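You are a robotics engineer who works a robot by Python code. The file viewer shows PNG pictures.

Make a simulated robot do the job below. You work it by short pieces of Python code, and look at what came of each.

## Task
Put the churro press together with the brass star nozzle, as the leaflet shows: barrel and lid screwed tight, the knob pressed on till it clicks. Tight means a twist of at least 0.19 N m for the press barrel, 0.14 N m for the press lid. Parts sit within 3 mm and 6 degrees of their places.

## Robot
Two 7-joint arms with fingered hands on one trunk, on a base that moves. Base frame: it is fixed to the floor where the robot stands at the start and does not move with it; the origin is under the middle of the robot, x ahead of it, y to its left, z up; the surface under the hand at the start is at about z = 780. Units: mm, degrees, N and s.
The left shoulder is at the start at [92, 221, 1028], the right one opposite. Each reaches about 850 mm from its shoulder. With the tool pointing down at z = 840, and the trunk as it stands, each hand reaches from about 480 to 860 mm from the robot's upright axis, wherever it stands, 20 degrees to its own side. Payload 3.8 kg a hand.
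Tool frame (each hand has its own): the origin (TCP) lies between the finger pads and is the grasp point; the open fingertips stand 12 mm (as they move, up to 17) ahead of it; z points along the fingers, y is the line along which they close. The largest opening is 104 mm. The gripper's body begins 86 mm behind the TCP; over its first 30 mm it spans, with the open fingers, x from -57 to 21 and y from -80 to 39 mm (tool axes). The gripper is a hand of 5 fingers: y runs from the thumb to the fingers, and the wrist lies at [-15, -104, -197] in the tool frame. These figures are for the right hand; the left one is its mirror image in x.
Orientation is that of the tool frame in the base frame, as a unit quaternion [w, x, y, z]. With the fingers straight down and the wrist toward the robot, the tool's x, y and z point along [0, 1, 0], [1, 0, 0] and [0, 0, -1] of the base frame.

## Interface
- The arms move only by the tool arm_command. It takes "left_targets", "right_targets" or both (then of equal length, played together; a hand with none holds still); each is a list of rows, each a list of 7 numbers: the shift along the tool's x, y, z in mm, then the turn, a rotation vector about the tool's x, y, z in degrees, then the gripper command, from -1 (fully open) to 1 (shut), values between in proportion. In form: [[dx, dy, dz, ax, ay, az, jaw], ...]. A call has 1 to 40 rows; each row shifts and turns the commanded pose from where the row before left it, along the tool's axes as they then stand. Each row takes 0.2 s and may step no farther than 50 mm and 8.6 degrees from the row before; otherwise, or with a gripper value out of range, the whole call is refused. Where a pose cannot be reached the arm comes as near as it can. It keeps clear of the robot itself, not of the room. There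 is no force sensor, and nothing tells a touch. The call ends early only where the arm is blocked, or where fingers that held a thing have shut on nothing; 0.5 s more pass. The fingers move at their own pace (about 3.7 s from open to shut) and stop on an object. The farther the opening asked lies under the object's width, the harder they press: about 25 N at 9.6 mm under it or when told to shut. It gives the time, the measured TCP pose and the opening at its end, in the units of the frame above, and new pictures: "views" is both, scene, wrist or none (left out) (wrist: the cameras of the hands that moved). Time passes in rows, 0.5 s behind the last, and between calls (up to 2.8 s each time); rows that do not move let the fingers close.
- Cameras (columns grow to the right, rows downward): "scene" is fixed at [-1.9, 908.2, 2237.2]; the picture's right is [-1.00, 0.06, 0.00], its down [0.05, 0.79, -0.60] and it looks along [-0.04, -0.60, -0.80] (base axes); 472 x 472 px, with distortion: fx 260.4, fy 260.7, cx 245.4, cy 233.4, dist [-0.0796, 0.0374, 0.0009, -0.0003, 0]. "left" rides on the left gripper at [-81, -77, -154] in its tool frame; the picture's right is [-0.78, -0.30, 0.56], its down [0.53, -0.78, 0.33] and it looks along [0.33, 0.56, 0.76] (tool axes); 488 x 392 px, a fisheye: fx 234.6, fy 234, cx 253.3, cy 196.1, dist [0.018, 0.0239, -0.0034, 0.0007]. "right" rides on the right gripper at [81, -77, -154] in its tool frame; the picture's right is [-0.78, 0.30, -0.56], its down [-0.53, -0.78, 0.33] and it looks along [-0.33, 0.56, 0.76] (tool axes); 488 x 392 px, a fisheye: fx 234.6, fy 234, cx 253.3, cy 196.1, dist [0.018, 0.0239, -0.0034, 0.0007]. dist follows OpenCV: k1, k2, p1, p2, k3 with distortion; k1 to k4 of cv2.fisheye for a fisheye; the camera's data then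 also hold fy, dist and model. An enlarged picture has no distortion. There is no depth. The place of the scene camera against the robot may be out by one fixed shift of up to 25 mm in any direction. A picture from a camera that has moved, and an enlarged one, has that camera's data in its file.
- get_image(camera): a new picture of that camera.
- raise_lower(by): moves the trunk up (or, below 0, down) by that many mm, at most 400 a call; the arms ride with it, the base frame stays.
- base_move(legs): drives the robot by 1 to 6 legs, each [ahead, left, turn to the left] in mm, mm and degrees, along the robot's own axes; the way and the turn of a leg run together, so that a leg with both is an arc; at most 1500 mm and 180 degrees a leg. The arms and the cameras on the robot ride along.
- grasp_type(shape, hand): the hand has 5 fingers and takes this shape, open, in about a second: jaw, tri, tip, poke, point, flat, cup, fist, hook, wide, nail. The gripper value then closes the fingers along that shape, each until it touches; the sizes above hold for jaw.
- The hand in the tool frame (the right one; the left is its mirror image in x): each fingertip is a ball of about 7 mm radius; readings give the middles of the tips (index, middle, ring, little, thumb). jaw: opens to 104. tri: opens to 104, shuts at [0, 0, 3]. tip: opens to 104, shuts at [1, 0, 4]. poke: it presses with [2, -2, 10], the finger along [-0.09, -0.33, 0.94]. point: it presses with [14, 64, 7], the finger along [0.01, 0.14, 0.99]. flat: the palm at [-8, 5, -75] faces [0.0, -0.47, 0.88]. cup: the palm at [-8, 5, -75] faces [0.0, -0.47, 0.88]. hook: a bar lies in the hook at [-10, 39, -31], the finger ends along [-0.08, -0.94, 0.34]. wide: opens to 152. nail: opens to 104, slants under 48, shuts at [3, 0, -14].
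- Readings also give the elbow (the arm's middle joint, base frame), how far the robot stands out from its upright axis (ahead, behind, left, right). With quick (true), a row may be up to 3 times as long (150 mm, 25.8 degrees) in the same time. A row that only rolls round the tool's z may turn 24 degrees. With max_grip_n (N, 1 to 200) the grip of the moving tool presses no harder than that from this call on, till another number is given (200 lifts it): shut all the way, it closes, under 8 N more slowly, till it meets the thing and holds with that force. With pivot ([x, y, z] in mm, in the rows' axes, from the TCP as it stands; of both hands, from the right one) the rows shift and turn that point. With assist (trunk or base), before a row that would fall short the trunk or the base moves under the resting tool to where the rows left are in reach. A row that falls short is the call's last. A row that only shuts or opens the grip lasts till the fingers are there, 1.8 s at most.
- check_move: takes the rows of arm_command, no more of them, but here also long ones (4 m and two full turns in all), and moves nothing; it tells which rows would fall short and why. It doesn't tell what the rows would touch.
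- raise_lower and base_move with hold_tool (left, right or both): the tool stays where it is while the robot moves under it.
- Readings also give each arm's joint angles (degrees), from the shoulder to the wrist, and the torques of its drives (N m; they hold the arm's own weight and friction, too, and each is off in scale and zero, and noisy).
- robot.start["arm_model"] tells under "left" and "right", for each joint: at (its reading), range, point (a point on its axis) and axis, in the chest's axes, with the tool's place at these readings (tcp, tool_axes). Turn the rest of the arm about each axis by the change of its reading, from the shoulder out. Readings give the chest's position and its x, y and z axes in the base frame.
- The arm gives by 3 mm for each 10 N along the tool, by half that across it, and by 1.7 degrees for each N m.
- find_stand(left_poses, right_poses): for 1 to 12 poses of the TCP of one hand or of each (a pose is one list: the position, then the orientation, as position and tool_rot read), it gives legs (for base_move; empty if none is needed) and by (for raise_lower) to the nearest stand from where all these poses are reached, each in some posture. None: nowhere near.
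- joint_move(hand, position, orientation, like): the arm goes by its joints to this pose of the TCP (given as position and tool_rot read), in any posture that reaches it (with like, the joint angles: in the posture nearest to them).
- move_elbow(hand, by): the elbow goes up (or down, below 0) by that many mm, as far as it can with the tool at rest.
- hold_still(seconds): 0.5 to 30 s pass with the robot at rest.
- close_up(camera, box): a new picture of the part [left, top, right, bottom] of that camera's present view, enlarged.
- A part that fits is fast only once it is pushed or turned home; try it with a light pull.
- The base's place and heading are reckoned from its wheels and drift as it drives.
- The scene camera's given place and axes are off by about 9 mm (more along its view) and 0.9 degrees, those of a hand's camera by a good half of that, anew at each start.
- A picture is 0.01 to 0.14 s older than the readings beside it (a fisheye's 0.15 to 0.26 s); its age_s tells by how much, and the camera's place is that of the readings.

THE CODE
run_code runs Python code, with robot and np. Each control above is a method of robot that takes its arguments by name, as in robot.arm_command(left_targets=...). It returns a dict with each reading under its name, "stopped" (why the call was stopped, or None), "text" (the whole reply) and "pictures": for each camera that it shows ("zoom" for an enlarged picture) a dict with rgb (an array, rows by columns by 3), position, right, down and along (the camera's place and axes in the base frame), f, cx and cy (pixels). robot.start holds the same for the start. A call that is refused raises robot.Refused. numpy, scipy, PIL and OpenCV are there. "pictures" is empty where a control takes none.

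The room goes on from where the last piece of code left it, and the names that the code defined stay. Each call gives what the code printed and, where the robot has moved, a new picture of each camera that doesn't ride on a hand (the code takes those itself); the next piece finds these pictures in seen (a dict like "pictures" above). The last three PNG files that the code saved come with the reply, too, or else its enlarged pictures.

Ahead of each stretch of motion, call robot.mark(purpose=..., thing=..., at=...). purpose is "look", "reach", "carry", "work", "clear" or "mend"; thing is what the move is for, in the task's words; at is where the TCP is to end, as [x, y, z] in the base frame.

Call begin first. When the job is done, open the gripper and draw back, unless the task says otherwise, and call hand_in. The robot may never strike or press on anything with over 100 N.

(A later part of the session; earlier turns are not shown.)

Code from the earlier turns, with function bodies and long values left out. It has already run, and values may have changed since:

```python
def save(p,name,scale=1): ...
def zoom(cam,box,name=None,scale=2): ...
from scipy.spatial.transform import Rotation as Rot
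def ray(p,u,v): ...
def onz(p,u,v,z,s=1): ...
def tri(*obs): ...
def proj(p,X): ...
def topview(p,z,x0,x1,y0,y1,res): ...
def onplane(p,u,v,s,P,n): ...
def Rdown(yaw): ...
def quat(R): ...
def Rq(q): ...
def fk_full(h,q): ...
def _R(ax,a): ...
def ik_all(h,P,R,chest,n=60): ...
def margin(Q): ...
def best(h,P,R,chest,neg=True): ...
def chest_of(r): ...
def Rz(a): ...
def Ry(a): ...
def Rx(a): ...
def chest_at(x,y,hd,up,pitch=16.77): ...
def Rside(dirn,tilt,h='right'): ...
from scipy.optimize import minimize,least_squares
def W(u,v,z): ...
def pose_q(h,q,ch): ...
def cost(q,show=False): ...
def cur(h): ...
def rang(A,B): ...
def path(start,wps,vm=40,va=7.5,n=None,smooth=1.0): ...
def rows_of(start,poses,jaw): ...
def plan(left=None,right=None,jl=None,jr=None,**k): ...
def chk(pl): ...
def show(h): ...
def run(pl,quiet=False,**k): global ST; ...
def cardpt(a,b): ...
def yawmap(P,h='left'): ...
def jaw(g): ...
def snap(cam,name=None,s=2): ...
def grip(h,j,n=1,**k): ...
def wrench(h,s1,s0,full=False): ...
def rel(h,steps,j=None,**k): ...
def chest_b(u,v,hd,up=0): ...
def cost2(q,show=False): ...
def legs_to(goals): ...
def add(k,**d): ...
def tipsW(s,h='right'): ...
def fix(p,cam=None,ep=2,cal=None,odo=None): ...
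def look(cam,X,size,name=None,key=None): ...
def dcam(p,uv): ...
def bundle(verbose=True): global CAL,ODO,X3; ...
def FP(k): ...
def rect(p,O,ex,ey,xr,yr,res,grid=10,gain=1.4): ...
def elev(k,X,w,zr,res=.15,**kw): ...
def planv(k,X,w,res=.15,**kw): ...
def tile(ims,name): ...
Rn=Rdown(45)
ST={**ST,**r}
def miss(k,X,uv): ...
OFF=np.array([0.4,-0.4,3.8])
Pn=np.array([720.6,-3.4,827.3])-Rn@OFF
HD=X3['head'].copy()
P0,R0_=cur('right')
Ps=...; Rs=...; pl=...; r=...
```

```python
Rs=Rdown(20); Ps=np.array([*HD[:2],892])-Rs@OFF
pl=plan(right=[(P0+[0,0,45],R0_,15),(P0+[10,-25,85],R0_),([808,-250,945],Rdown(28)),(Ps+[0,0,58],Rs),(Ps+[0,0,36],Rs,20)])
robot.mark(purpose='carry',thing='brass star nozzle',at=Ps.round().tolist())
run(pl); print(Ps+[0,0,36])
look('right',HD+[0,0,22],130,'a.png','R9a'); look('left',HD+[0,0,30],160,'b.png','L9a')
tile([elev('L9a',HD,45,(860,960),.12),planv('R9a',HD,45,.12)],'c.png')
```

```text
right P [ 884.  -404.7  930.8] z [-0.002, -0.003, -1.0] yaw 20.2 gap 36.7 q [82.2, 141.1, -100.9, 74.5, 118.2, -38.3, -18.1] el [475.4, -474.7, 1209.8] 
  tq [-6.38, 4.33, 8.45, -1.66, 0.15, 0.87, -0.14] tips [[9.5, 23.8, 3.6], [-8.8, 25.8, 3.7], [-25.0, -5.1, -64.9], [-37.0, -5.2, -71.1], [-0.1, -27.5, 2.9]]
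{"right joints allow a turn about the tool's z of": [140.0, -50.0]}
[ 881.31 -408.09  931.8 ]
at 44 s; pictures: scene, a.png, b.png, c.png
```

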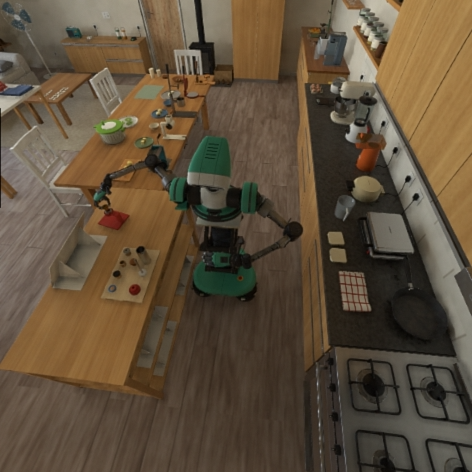

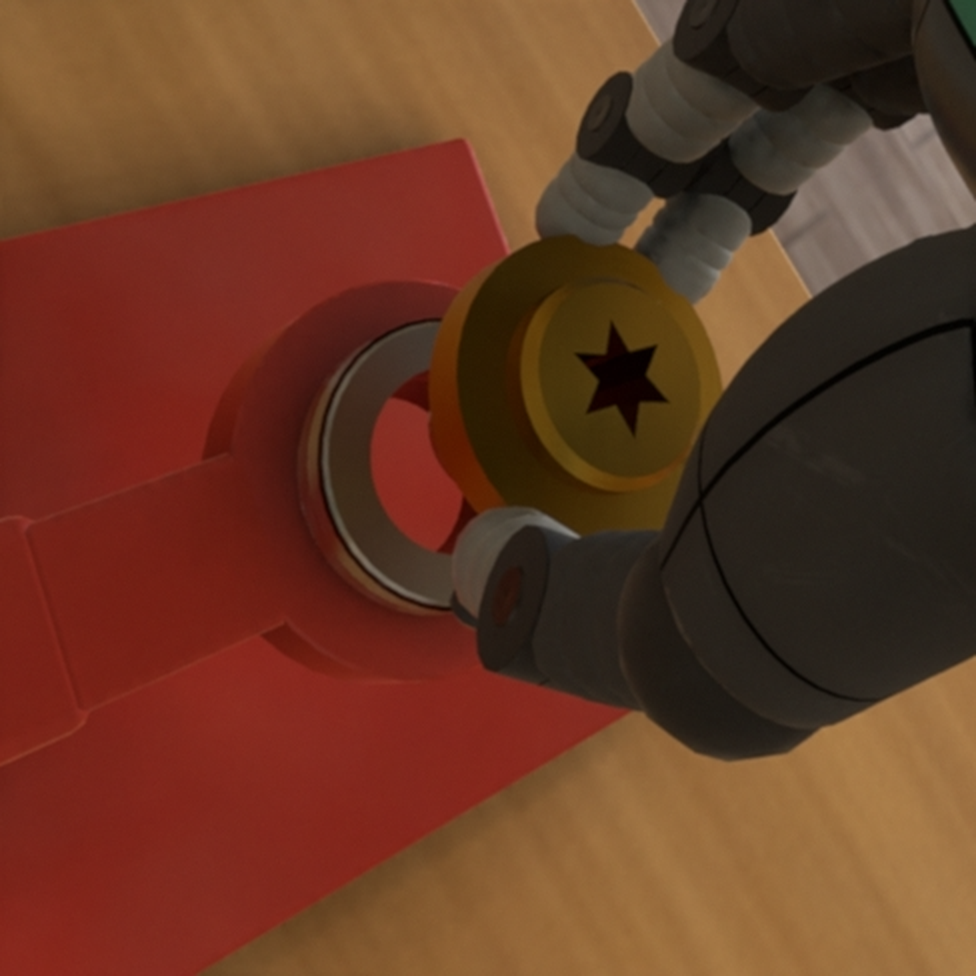

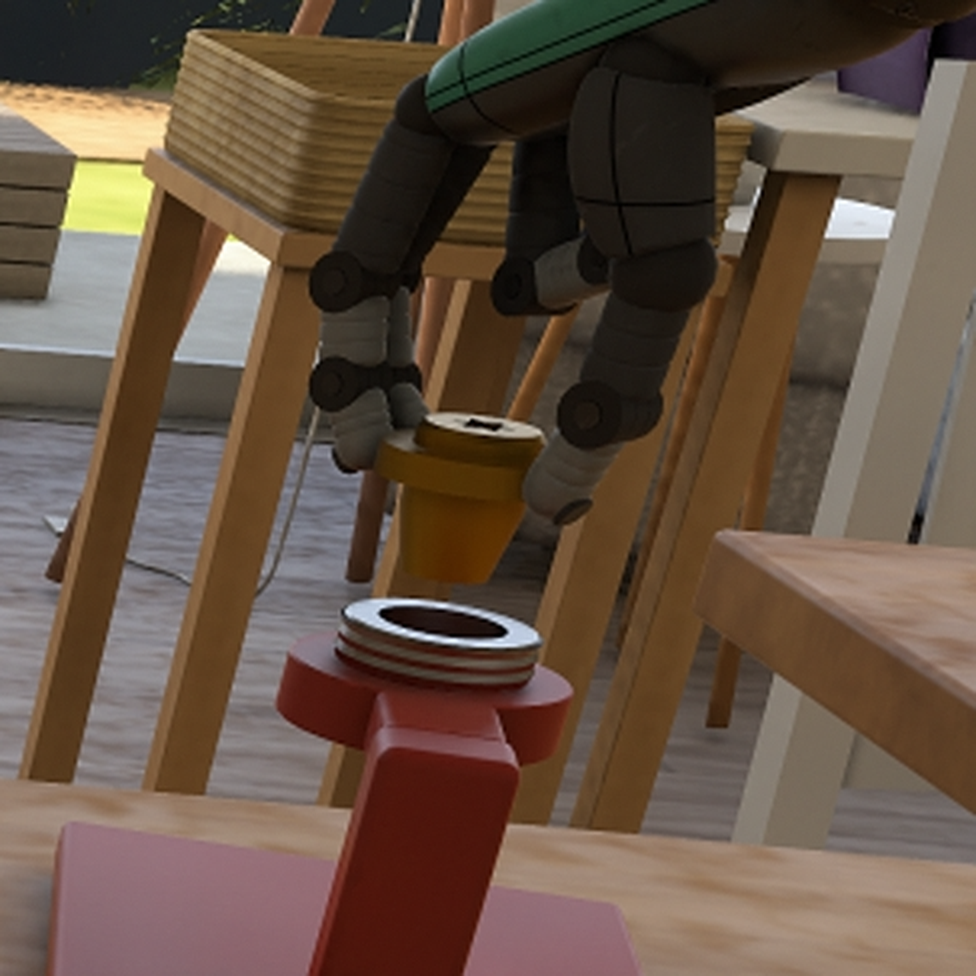

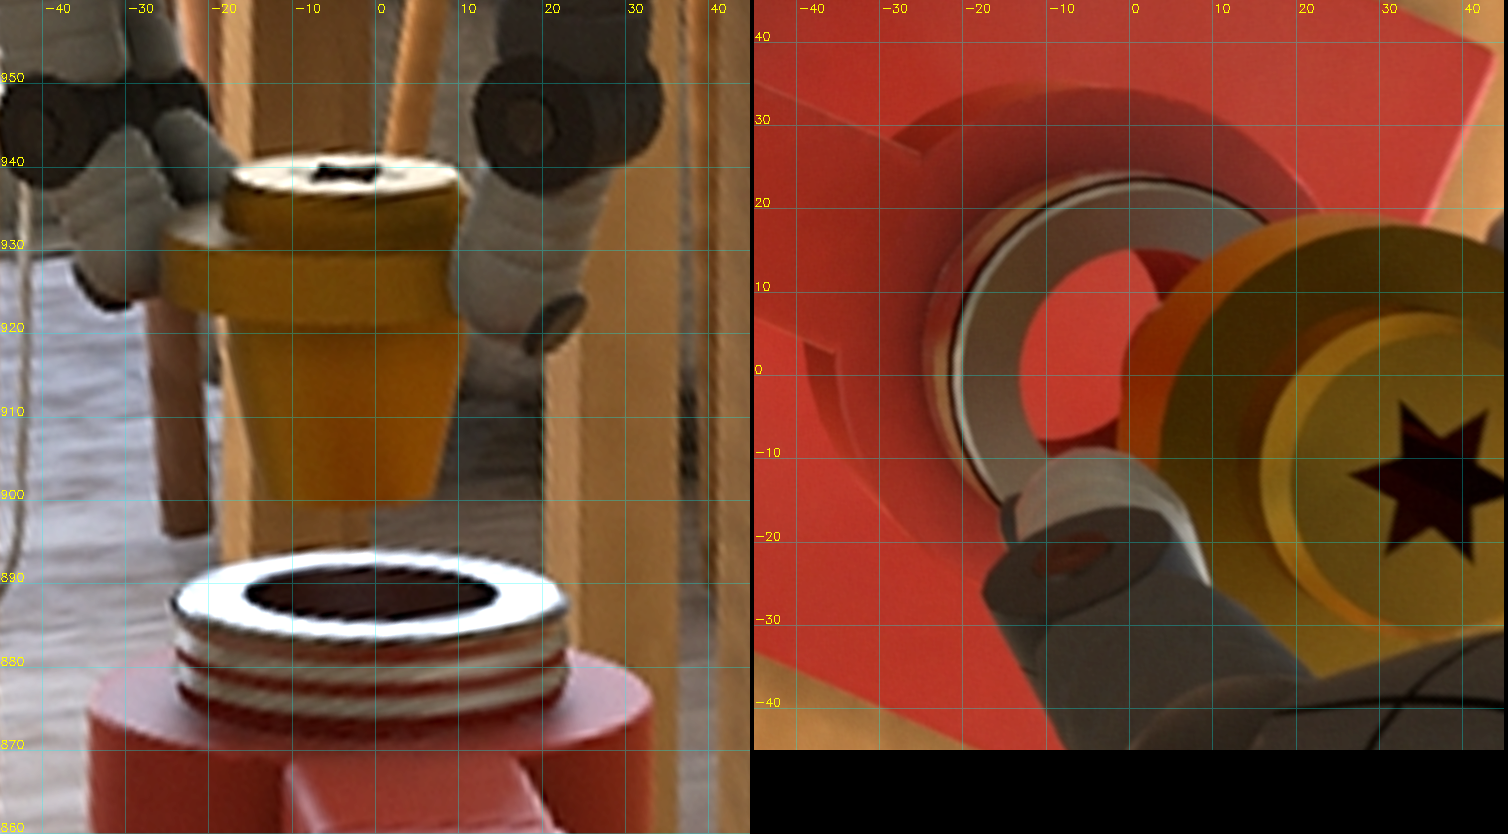

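```python
from scipy.ndimage import map_coordinates,gaussian_filter
def circ(c,r,a,n=(0,0)):
    Rn_=Rot.from_rotvec([-n[1],n[0],0]).as_matrix(); a=np.radians(a); r=np.asarray(r)
    return np.array(c)+(np.stack([r*np.cos(a),r*np.sin(a),0*a*r],-1))@Rn_.T
def edges(p,c,r,arcs,w=1.2,sign=0,chan=None,n=(0,0),step=3):
    a=np.concatenate([np.arange(x,y,step) for x,y in arcs]); t=np.arange(-w,w+.01,.05)
    im=p['rgb'].astype(float)
    if chan is not None: im=(im@np.array(chan,float))[...,None]
    im=gaussian_filter(im,(.7,.7,0))
    uv=proj(p,circ(c,(r+t)[None,:],a[:,None],n).reshape(-1,3))
    v=np.stack([map_coordinates(im[...,k],[uv[:,1],uv[:,0]],order=3) for k in range(im.shape[2])],-1).reshape(len(a),len(t),-1)
    g=np.gradient(v,axis=1); g=np.linalg.norm(g,axis=2) if sign==0 else sign*g.sum(2)
    i=g.argmax(1); ok=(i>0)&(i<len(t)-1)
    return uv.reshape(len(a),len(t),2)[np.arange(len(a)),i][ok]
def rays(p,uv): return np.array([ray(p,*x)[1] for x in uv])
def cfit(k,c,r,arcs,w=1.2,free_r=False,dbg=None,**kw):
    p=FP(k); c=np.array(c,float)
    for it in range(2):
        uv=edges(p,c,r,arcs,w if it==0 else min(w,.8),**kw); D=rays(p,uv); Q=p['position']+D*((c[2]-p['position'][2])/D[:,2])[:,None]
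        f=lambda x:np.linalg.norm(Q[:,:2]-x[:2],axis=1)-(x[2] if free_r else r)
        o=least_squares(f,[*c[:2],r][:3 if free_r else 2],loss='cauchy',f_scale=.12); c[:2]=o.x[:2]
        if free_r: r=o.x[2]
    print('  fit',c,'r %.2f'%r,'med %.2f'%np.median(abs(o.fun)),'n',len(uv),(abs(o.fun)<.25).sum())
    return c,r
h1=cfit('R9a',HD+[2.3,0,0],15.3,[(75,205)],free_r=True); h2=cfit('R9a',HD+[2.3,0,0],15.3,[(75,205)])
cfit('R4a',HD,15.3,[(0,360)],free_r=True);cfit('R2a',HD,15.3,[(0,360)],free_r=True)
st_=onz(FP('R9a'),622,379,888+50.5,2); print('star',st_,'shift',h2[0]-st_)
P,R=cur('right'); print('star in tool',R.T@(st_-P))
p=FP('L9a'); d=HD-p['position']; d[2]=0; d/=np.linalg.norm(d); LR=np.cross(d,[0,0,1]); LD=d; print(LR,(h2[0]-st_)@LR,(h2[0]-st_)@LD)
```

```text
fit [ 882.82 -407.88  888.  ] r 15.21 med 0.05 n 44 43
  fit [ 882.9  -407.94  888.  ] r 15.30 med 0.04 n 44 43
  fit [ 881.65 -408.35  888.  ] r 15.28 med 0.03 n 120 120
  fit [ 881.72 -409.1   888.  ] r 15.15 med 0.08 n 120 120
star [ 884.64 -405.28  938.5 ] shift [ -1.74  -2.66 -50.5 ]
star in tool [-0.78  0.37 -7.7 ]
[-0.51 -0.86  0.  ] 3.175572981463068 -0.154825439351821
at 44 s; pictures: none, as the robot has not moved
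```

```python
robot.mark(purpose='carry',thing='brass star nozzle',at=Ps.round().tolist())
rel('right',[[-1.1,-1.7,-4],[-.64,-.96,-10],[0,0,-10],[0,0,-8],[0,0,-4]])
look('right',HD+[0,0,5],110,'a.png','R10a'); look('left',HD+[0,0,15],140,None,'L10a')
tile([elev('L10a',HD,45,(860,930),.1)],'c.png')
```

```text
right P [ 880.4 -409.3  896.4] z [-0.001, -0.004, -1.0] yaw 20.2 gap 36.7 q [85.4, 139.9, -106.3, 73.3, 118.8, -34.6, -20.3] el [477.1, -474.0, 1193.2] 
  tq [-6.72, 2.91, 7.3, -1.82, 0.09, 0.62, -0.19] tips [[9.5, 23.8, 3.6], [-8.8, 25.8, 3.7], [-25.0, -5.1, -64.9], [-37.0, -5.2, -71.1], [-0.1, -27.5, 2.9]]
{"right joints allow a turn about the tool's z of": [140.0, -50.0]}
at 45 s; pictures: scene, a.png, c.png
```

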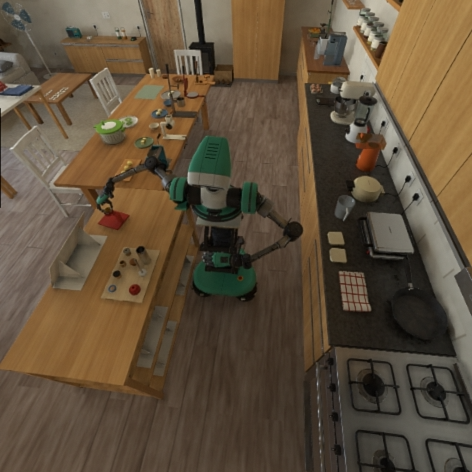

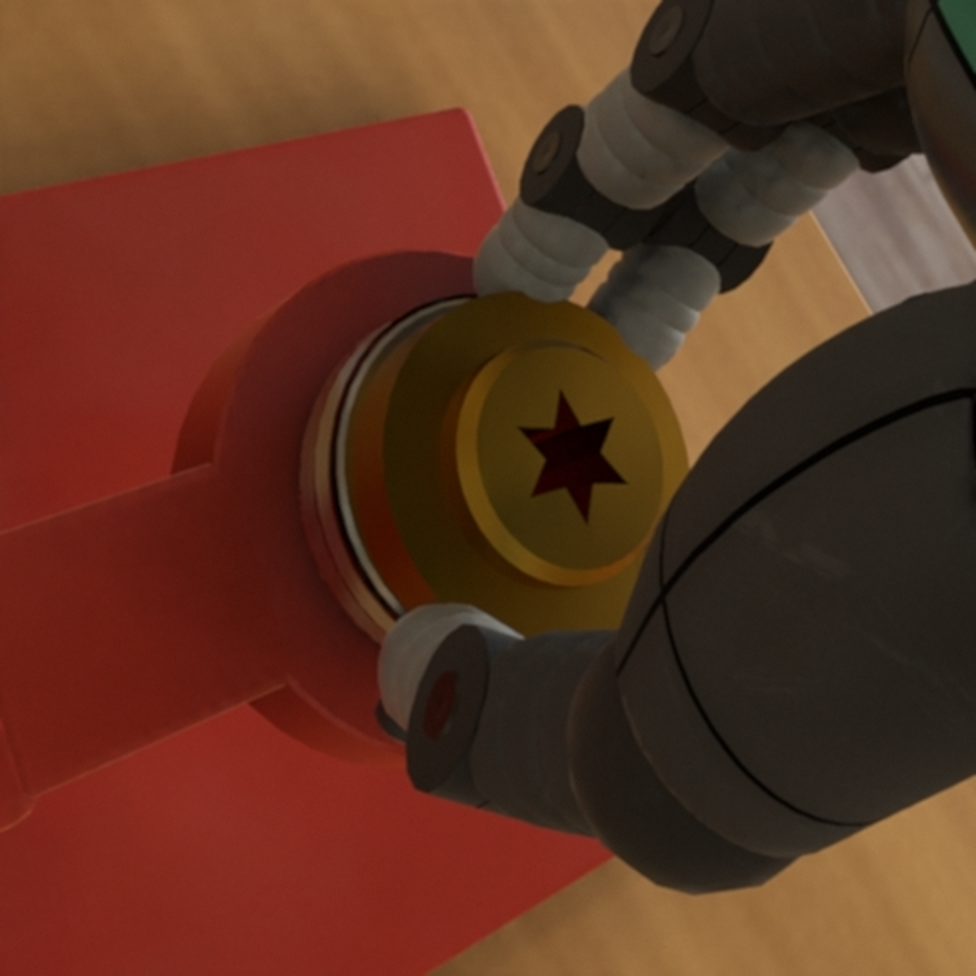

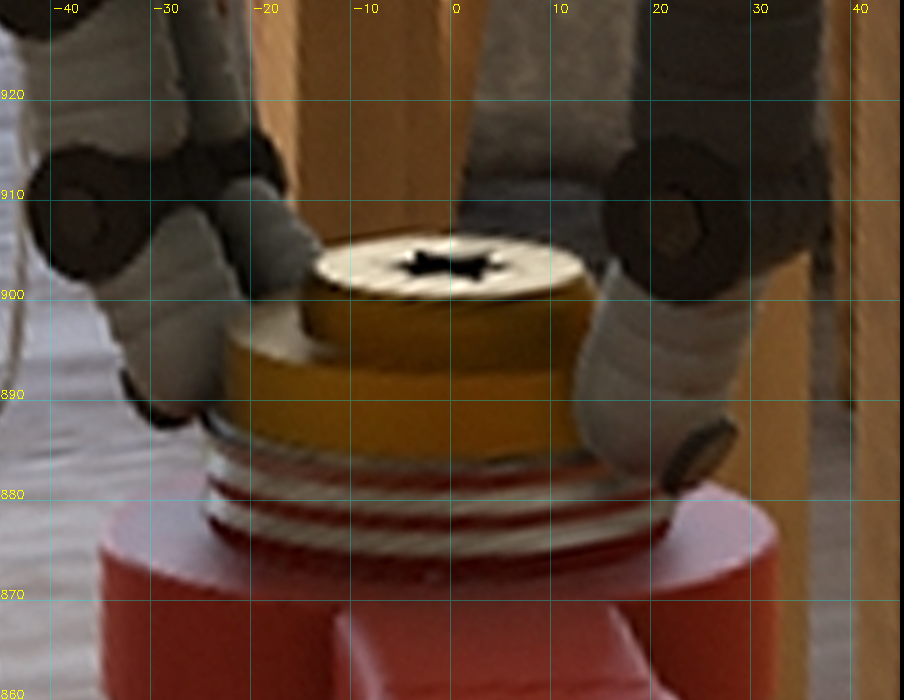

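```python
robot.mark(purpose='clear',thing='brass star nozzle',at=(Ps+[0,0,40]).round().tolist())
grip('right',jaw(60))
P0,R0_=cur('right'); Rn=Rdown(45); RG=np.array([*X3['ring'][:2],804]); Pn=RG-Rn@OFF
pl=plan(right=[(P0+[0,0,35],R0_,18),([808,-250,940],Rdown(28)),(Pn+[0,-45,95],Rn),(Pn+[0,0,22],Rn,25)]); r=chk(pl)
if 'every row' in r['text'] and ST['right_finger_gap']>52:
    robot.mark(purpose='reach',thing='blue sealing ring',at=Pn.round().tolist())
    run(pl); print(Pn+[0,0,22])
    look('right',Pn+[0,0,10],120,'a.png','R11a'); look('left',HD+[0,0,15],140,None,'L11a'); look('scene',RG+[0,0,20],200,'b.png','S11')
    tile([elev('L11a',HD,45,(860,930),.12),planv('R11a',RG+[0,0,2],35,.1)],'c.png')
    cfit('R11a',RG+[0,0,2],23,[(-90,90)],w=3,free_r=True,chan=(-1,0,1),sign=-1)
```

```text
right P [ 881.3 -410.3  897.2] z [-0.002, -0.003, -1.0] yaw 20.2 gap 61.3 q [85.5, 139.9, -106.4, 73.1, 118.8, -34.6, -20.4] el [477.1, -474.0, 1193.2] 
  tq [-7.29, 2.62, 8.21, -1.13, 0.22, 0.68, -0.13] tips [[9.9, 36.5, 3.7], [-9.1, 36.8, 3.8], [-24.4, -7.1, -56.8], [-35.9, -7.6, -62.0], [0.1, -39.0, 2.5]]
{"right joints allow a turn about the tool's z of": [140.0, -50.0]}
{'right_targets': 21} every row is in reach
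right P [752.7 168.8 830. ] z [-0.001, 0.003, -1.0] yaw 45.0 gap 61.3 q [29.2, 72.1, -28.1, 79.7, 50.5, -52.3, 42.1] el [588.9, -229.1, 1080.1] 
  tq [9.22, 12.21, 8.55, 2.92, -0.41, 0.64, -0.09] tips [[9.9, 36.5, 3.7], [-9.1, 36.8, 3.8], [-24.7, -6.9, -56.3], [-35.9, -7.6, -62.0], [0.1, -39.0, 2.5]]
{"right joints allow a turn about the tool's z of": [100.0, -70.0]}
[751.54 168.6  829.8 ]
  fit [753.89 168.63 806.  ] r 23.00 med 0.02 n 60 60
at 52 s; pictures: scene, a.png, b.png, c.png
```

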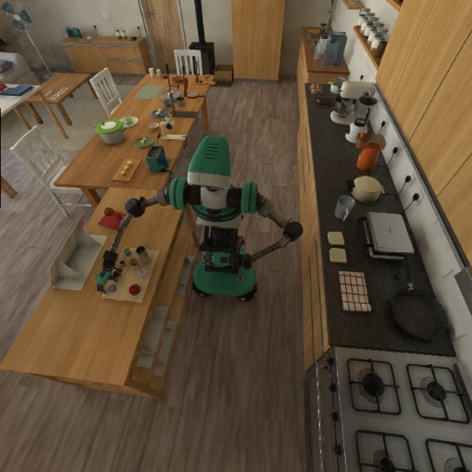

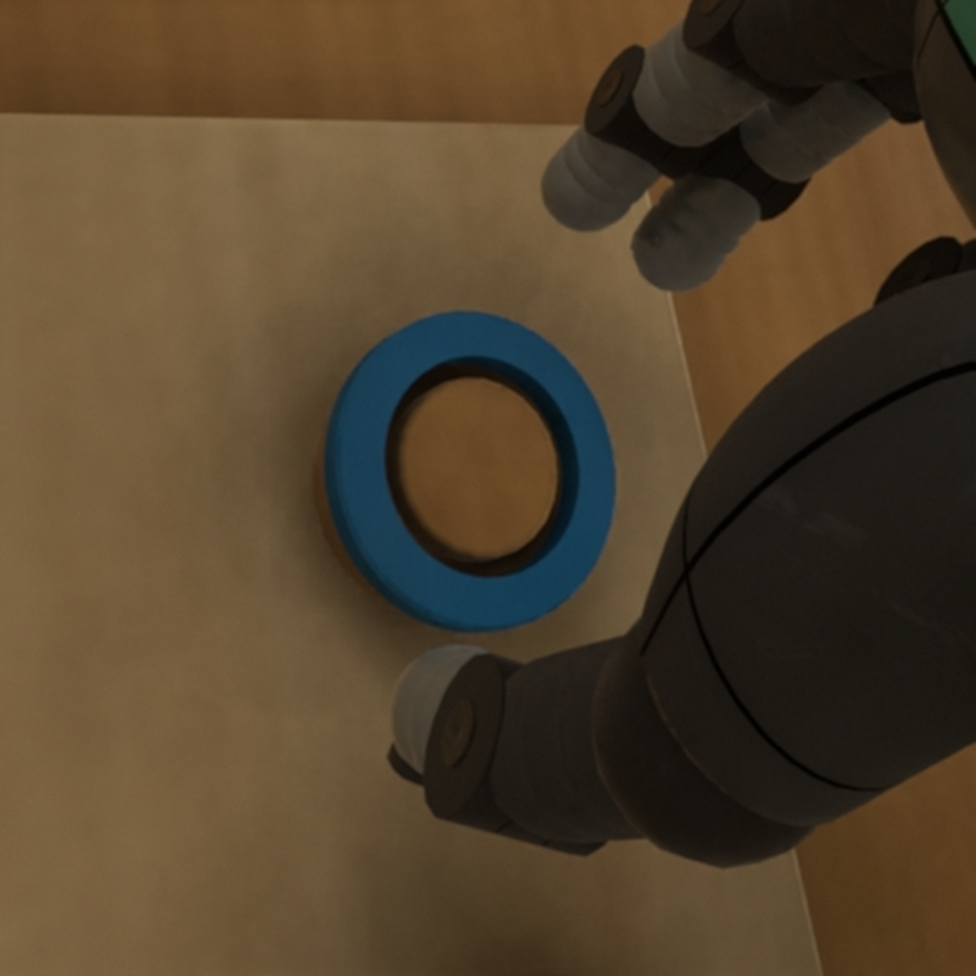

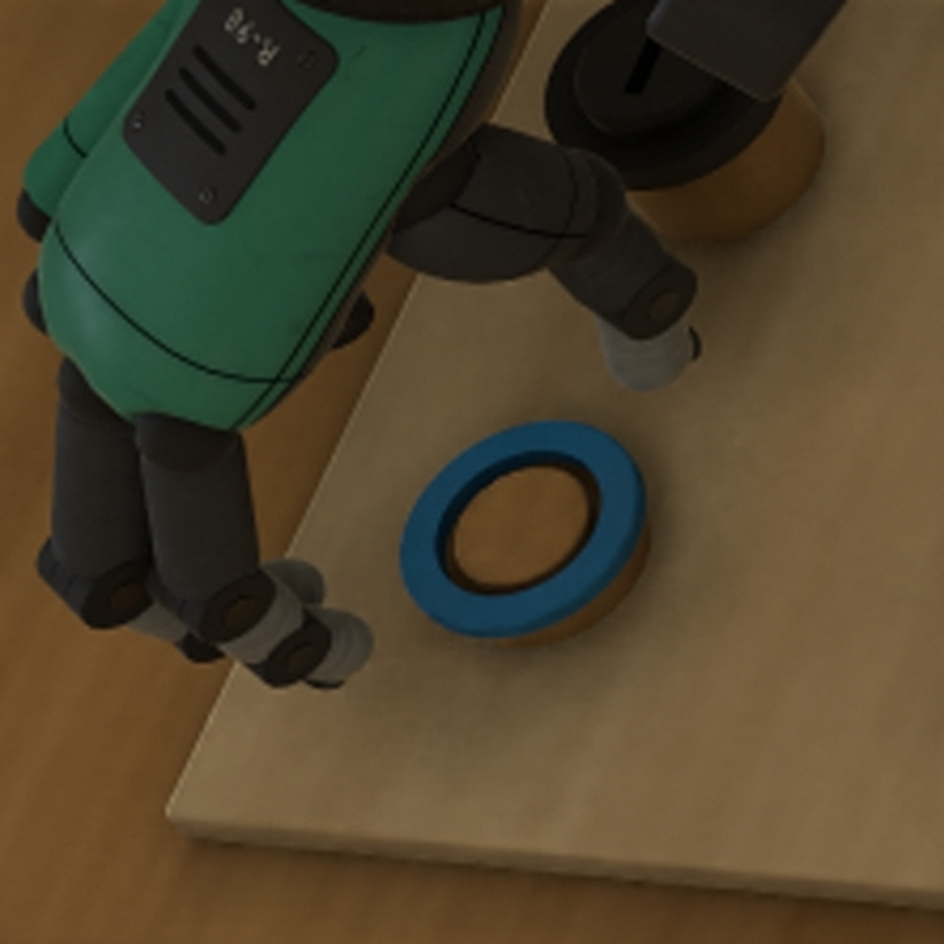

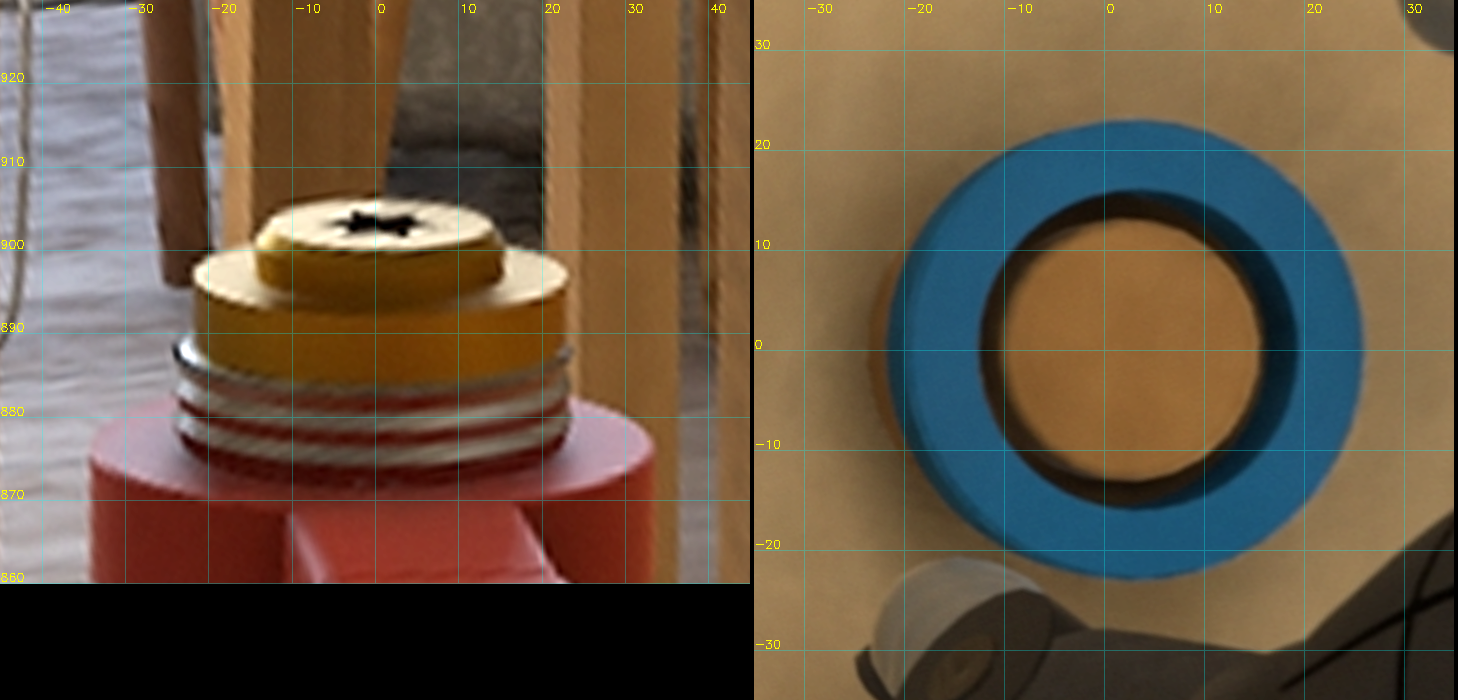

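```python
for k in ('R6a','L3a','zl1'):
    p=FP(k); b_=np.degrees(np.arctan2(*(RG-p['position'])[[1,0]])); print(k,p['position'])
    cfit(k,RG+[0,0,2],23,[(b_-90,b_+90)],w=3,free_r=True,chan=(-1,0,1),sign=-1)
print(ST['chest position'],ST['left_position']); P,R,_=pose_q('right',ST['right_joint angles'],chest_of(ST)); print(P-ST['right_position'])
T=tipsW(ST)
print('S idx',miss('S11',T[0],(338,643)),'mid',miss('S11',T[1],(290,592)),'th',miss('S11',T[4],(650,353)))
for zz in (804,806,808,810):
    c=onz(FP('R11a'),*(proj(FP('R11a'),[753.89,168.63,806])[0]*2+.5),zz,2); print(zz,miss('S11',c,(521,526)))
```

```text
R6a [ 552.26  199.48 1169.94]
  fit [751.98 168.89 806.  ] r 22.90 med 0.04 n 60 60
L3a [ 617.04   12.13 1098.37]
  fit [752.77 168.67 806.  ] r 22.78 med 0.04 n 60 60
zl1 [ 400.86   26.45 1250.87]
  fit [753.38 170.06 806.  ] r 22.78 med 0.03 n 60 60
[85.4, -233.1, 1168.4] [132.4, 108.7, 1015.9]
[-0.04 -1.67  0.07]
S idx [-0.1  -0.64  0.27] mid [-1.04  0.27 -0.71] th [-0.24  0.89 -0.61]
804 [-1.63 -1.9   0.14]
806 [-1.32 -1.01 -0.16]
808 [-1.01 -0.12 -0.46]
810 [-0.69  0.78 -0.77]
at 52 s; pictures: none, as the robot has not moved
```

```python
OFF=np.array([-0.4,0.1,3.5]); Pn=np.array([753.1,168.6,804.8])-Rn@OFF
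robot.mark(purpose='reach',thing='blue sealing ring',at=Pn.round().tolist())
run(plan(right=[(Pn,cur('right')[1],14)],jr=jaw(54)))
grip('right',1,max_grip_n=6)
look('right',Pn,110,'a.png','R12a'); look('scene',RG+[0,0,10],160,'b.png','S12');
```

```text
right P [752.6 169.  809.5] z [-0.001, 0.003, -1.0] yaw 45.0 gap 53.4 q [28.8, 69.8, -28.8, 77.4, 48.8, -50.3, 42.0] el [587.0, -223.8, 1069.5] 
  tq [9.68, 11.37, 8.09, 2.58, -0.42, 0.61, -0.16] tips [[8.3, 34.3, 4.6], [-9.7, 33.8, 4.4], [-24.4, -6.8, -54.8], [-37.2, -8.5, -60.8], [-0.2, -35.1, 2.5]]
{"right joints allow a turn about the tool's z of": [90.0, -70.0]}
right P [752.7 169.1 809.4] z [-0.001, 0.003, -1.0] yaw 45.0 gap 38.1 q [28.8, 69.8, -28.8, 77.4, 48.8, -50.3, 42.0] el [587.0, -223.8, 1069.5] 
  tq [9.76, 11.73, 8.41, 2.91, -0.3, 0.54, -0.11] tips [[8.8, 25.0, 4.1], [-9.4, 25.3, 4.2], [-25.5, -6.9, -60.5], [-36.4, -6.8, -65.5], [-0.3, -28.5, 2.8]]
{"right joints allow a turn about the tool's z of": [90.0, -70.0]}
at 54 s; pictures: scene, a.png, b.png
```

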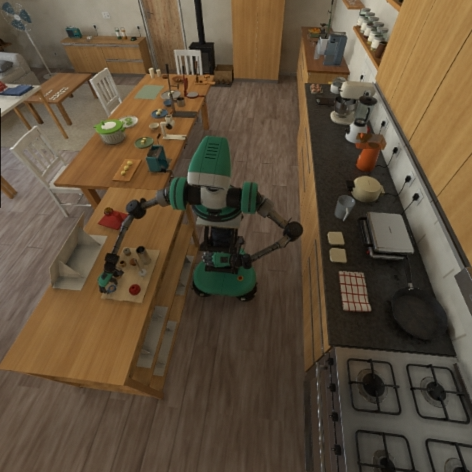

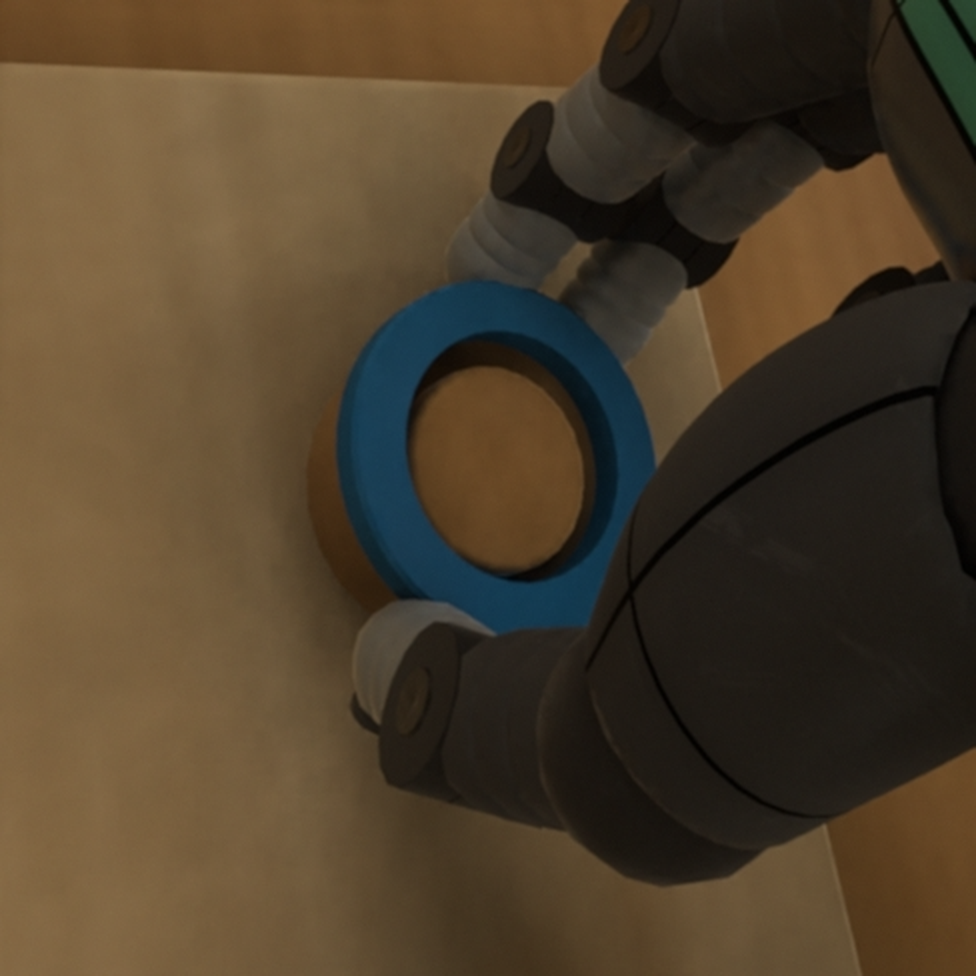

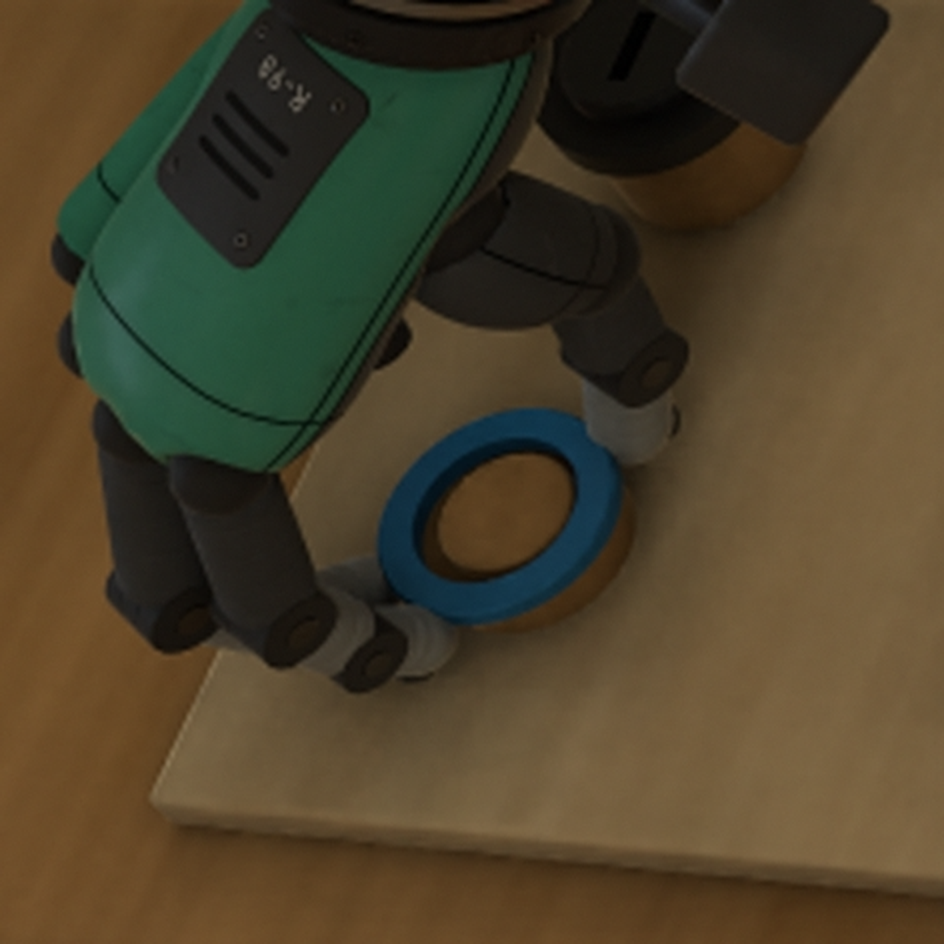

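```python
Rs=Rdown(20); Ps=np.array([*HD[:2],898.5])-Rs@OFF
robot.mark(purpose='carry',thing='blue sealing ring',at=Ps.round().tolist())
rel('right',[[0,0,3],[0,0,6],[0,0,9]])
look('right',cur('right')[0],110,'a.png','R13a');
```

```text
right P [752.  170.  824.4] z [-0.001, 0.003, -1.0] yaw 45.0 gap 38.1 q [29.2, 71.2, -28.0, 79.1, 49.9, -52.1, 42.0] el [590.4, -224.9, 1072.8] 
  tq [10.17, 11.78, 8.48, 2.43, -0.29, 0.53, -0.15] tips [[8.8, 25.0, 4.1], [-9.4, 25.3, 4.2], [-26.0, -5.0, -64.3], [-36.7, -5.6, -70.1], [-0.3, -28.5, 2.8]]
{"right joints allow a turn about the tool's z of": [100.0, -70.0]}
at 55 s; pictures: scene, a.png
```

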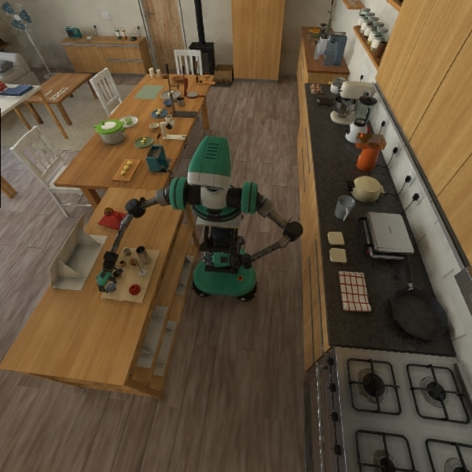

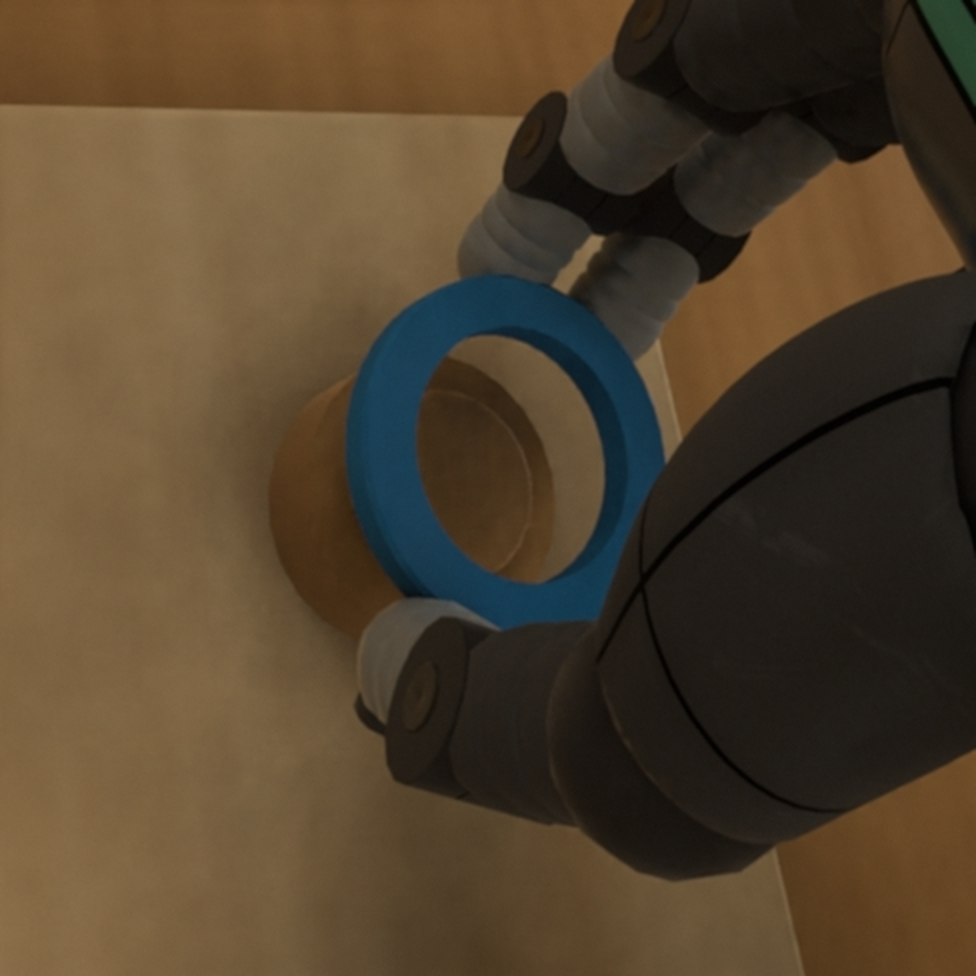

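```python
P0,R0_=cur('right')
pl=plan(right=[(P0+[0,-25,75],R0_,30),([808,-250,940],Rdown(28)),(Ps+[0,0,45],Rs),(Ps+[0,0,17],Rs,20)]); r=chk(pl)
if 'every row' in r['text']:
    run(pl); print(Ps+[0,0,17])
    look('right',HD+[0,0,22],110,'a.png','R14a'); look('left',HD+[0,0,30],140,None,'L14a')
    tile([elev('L14a',HD,45,(860,950),.11),planv('R14a',HD+[0,0,14.5],45,.11)],'c.png')
```

```text
{'right_targets': 20} every row is in reach
right P [ 882.3 -407.9  920.8] z [0.001, 0.004, -1.0] yaw 20.4 gap 38.1 q [83.7, 141.1, -102.7, 74.1, 118.7, -37.1, -19.3] el [473.0, -480.0, 1204.6] 
  tq [-7.43, 3.83, 7.79, -1.06, 0.1, 0.75, -0.07] tips [[8.8, 25.0, 4.1], [-9.4, 25.3, 4.2], [-24.8, -3.6, -65.6], [-36.7, -5.6, -70.1], [-0.3, -28.5, 2.8]]
{"right joints allow a turn about the tool's z of": [140.0, -50.0]}
[ 880.57 -407.51  919.  ]
at 60 s; pictures: scene, a.png, c.png
```

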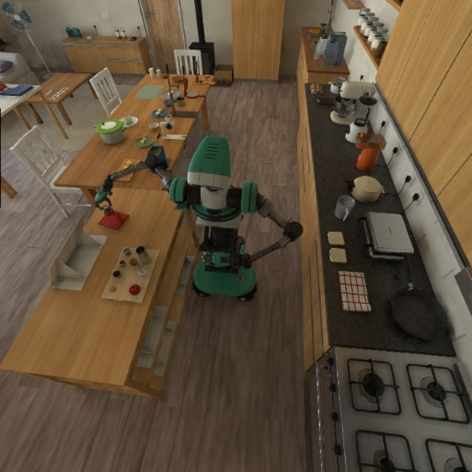

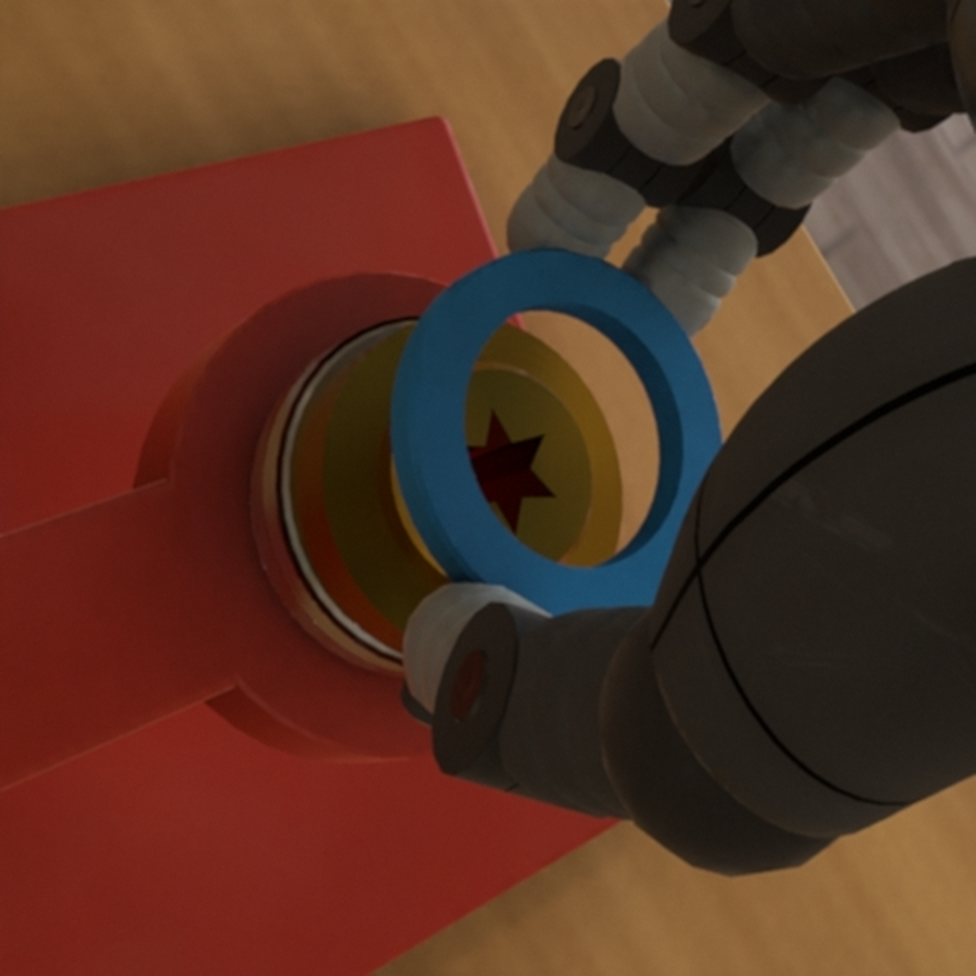

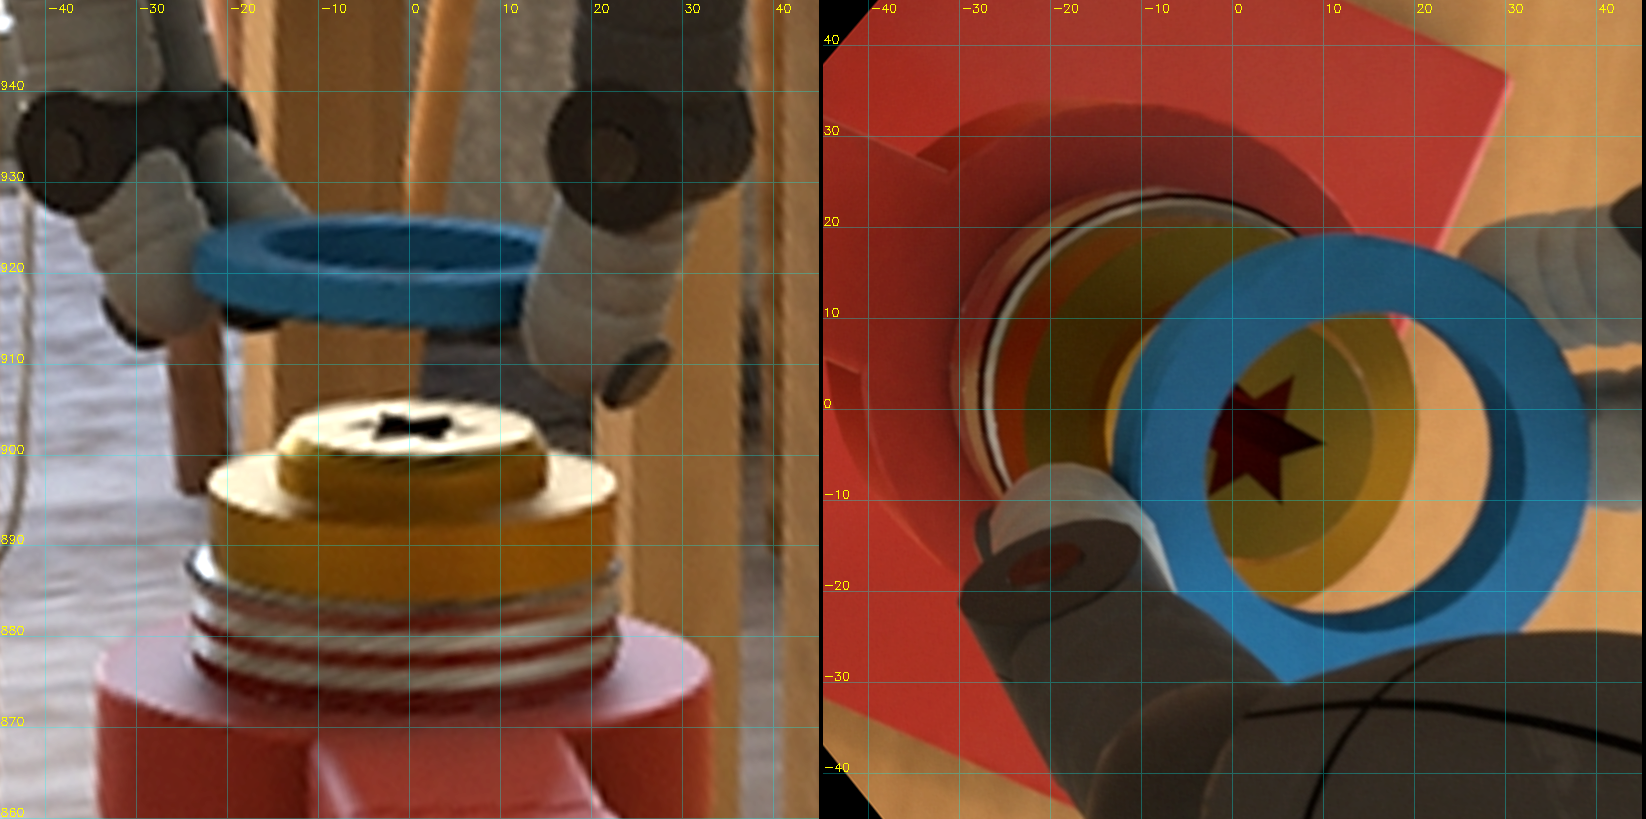

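```python
p=FP('R14a')
for dz in (0,1.5):
    s_=onz(p,504,471,902.5+dz,2); c0=onz(p,574,442,921.9+dz,2)
    c1,r1=cfit('R14a',c0,15.9,[(0,360)],w=1.0,free_r=True); c2,r2=cfit('R14a',c0,22.8,[(-40,70)],w=1.0,chan=(-1,0,1),sign=-1)
    sh=s_-c1; print(s_,sh,sh@LR,sh@LD)
if np.linalg.norm(sh[:2])<4:
    rel('right',[[sh[0]*.7,sh[1]*.7,-4],[sh[0]*.3,sh[1]*.3,-7],[0,0,-6],[0,0,-3.8]])
    look('right',HD+[0,0,10],110,'a.png','R15a'); look('left',HD+[0,0,15],140,None,'L15a')
    tile([elev('L15a',HD,45,(860,930),.1)],'c.png')
```

```text
fit [ 883.13 -409.28  921.9 ] r 15.56 med 0.14 n 114 84
  fit [ 882.32 -408.69  921.9 ] r 22.80 med 0.09 n 37 36
[ 882.9  -410.82  902.5 ] [ -0.23  -1.54 -19.4 ] 1.4497804471556128 0.5802556820009674
  fit [ 882.2  -408.83  923.4 ] r 15.42 med 0.13 n 115 83
  fit [ 881.16 -408.34  923.4 ] r 22.80 med 0.10 n 36 32
[ 882.06 -410.42  904.  ] [ -0.14  -1.59 -19.4 ] 1.4477704256017103 0.6820678348029836
right P [ 880.5 -409.5  901. ] z [0.004, 0.002, -1.0] yaw 20.2 gap 38.4 q [84.6, 140.1, -106.0, 73.3, 120.3, -34.5, -21.0] el [477.5, -473.8, 1199.8] 
  tq [-7.31, 2.3, 6.25, -0.53, 0.22, 0.13, -0.13] tips [[8.6, 25.7, 4.2], [-8.7, 27.3, 2.8], [-24.8, -3.6, -65.6], [-36.7, -5.6, -70.1], [0.1, -28.0, 4.1]]
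{"right joints allow a turn about the tool's z of": [140.0, -50.0]}
at 61 s; pictures: scene, a.png, c.png
```

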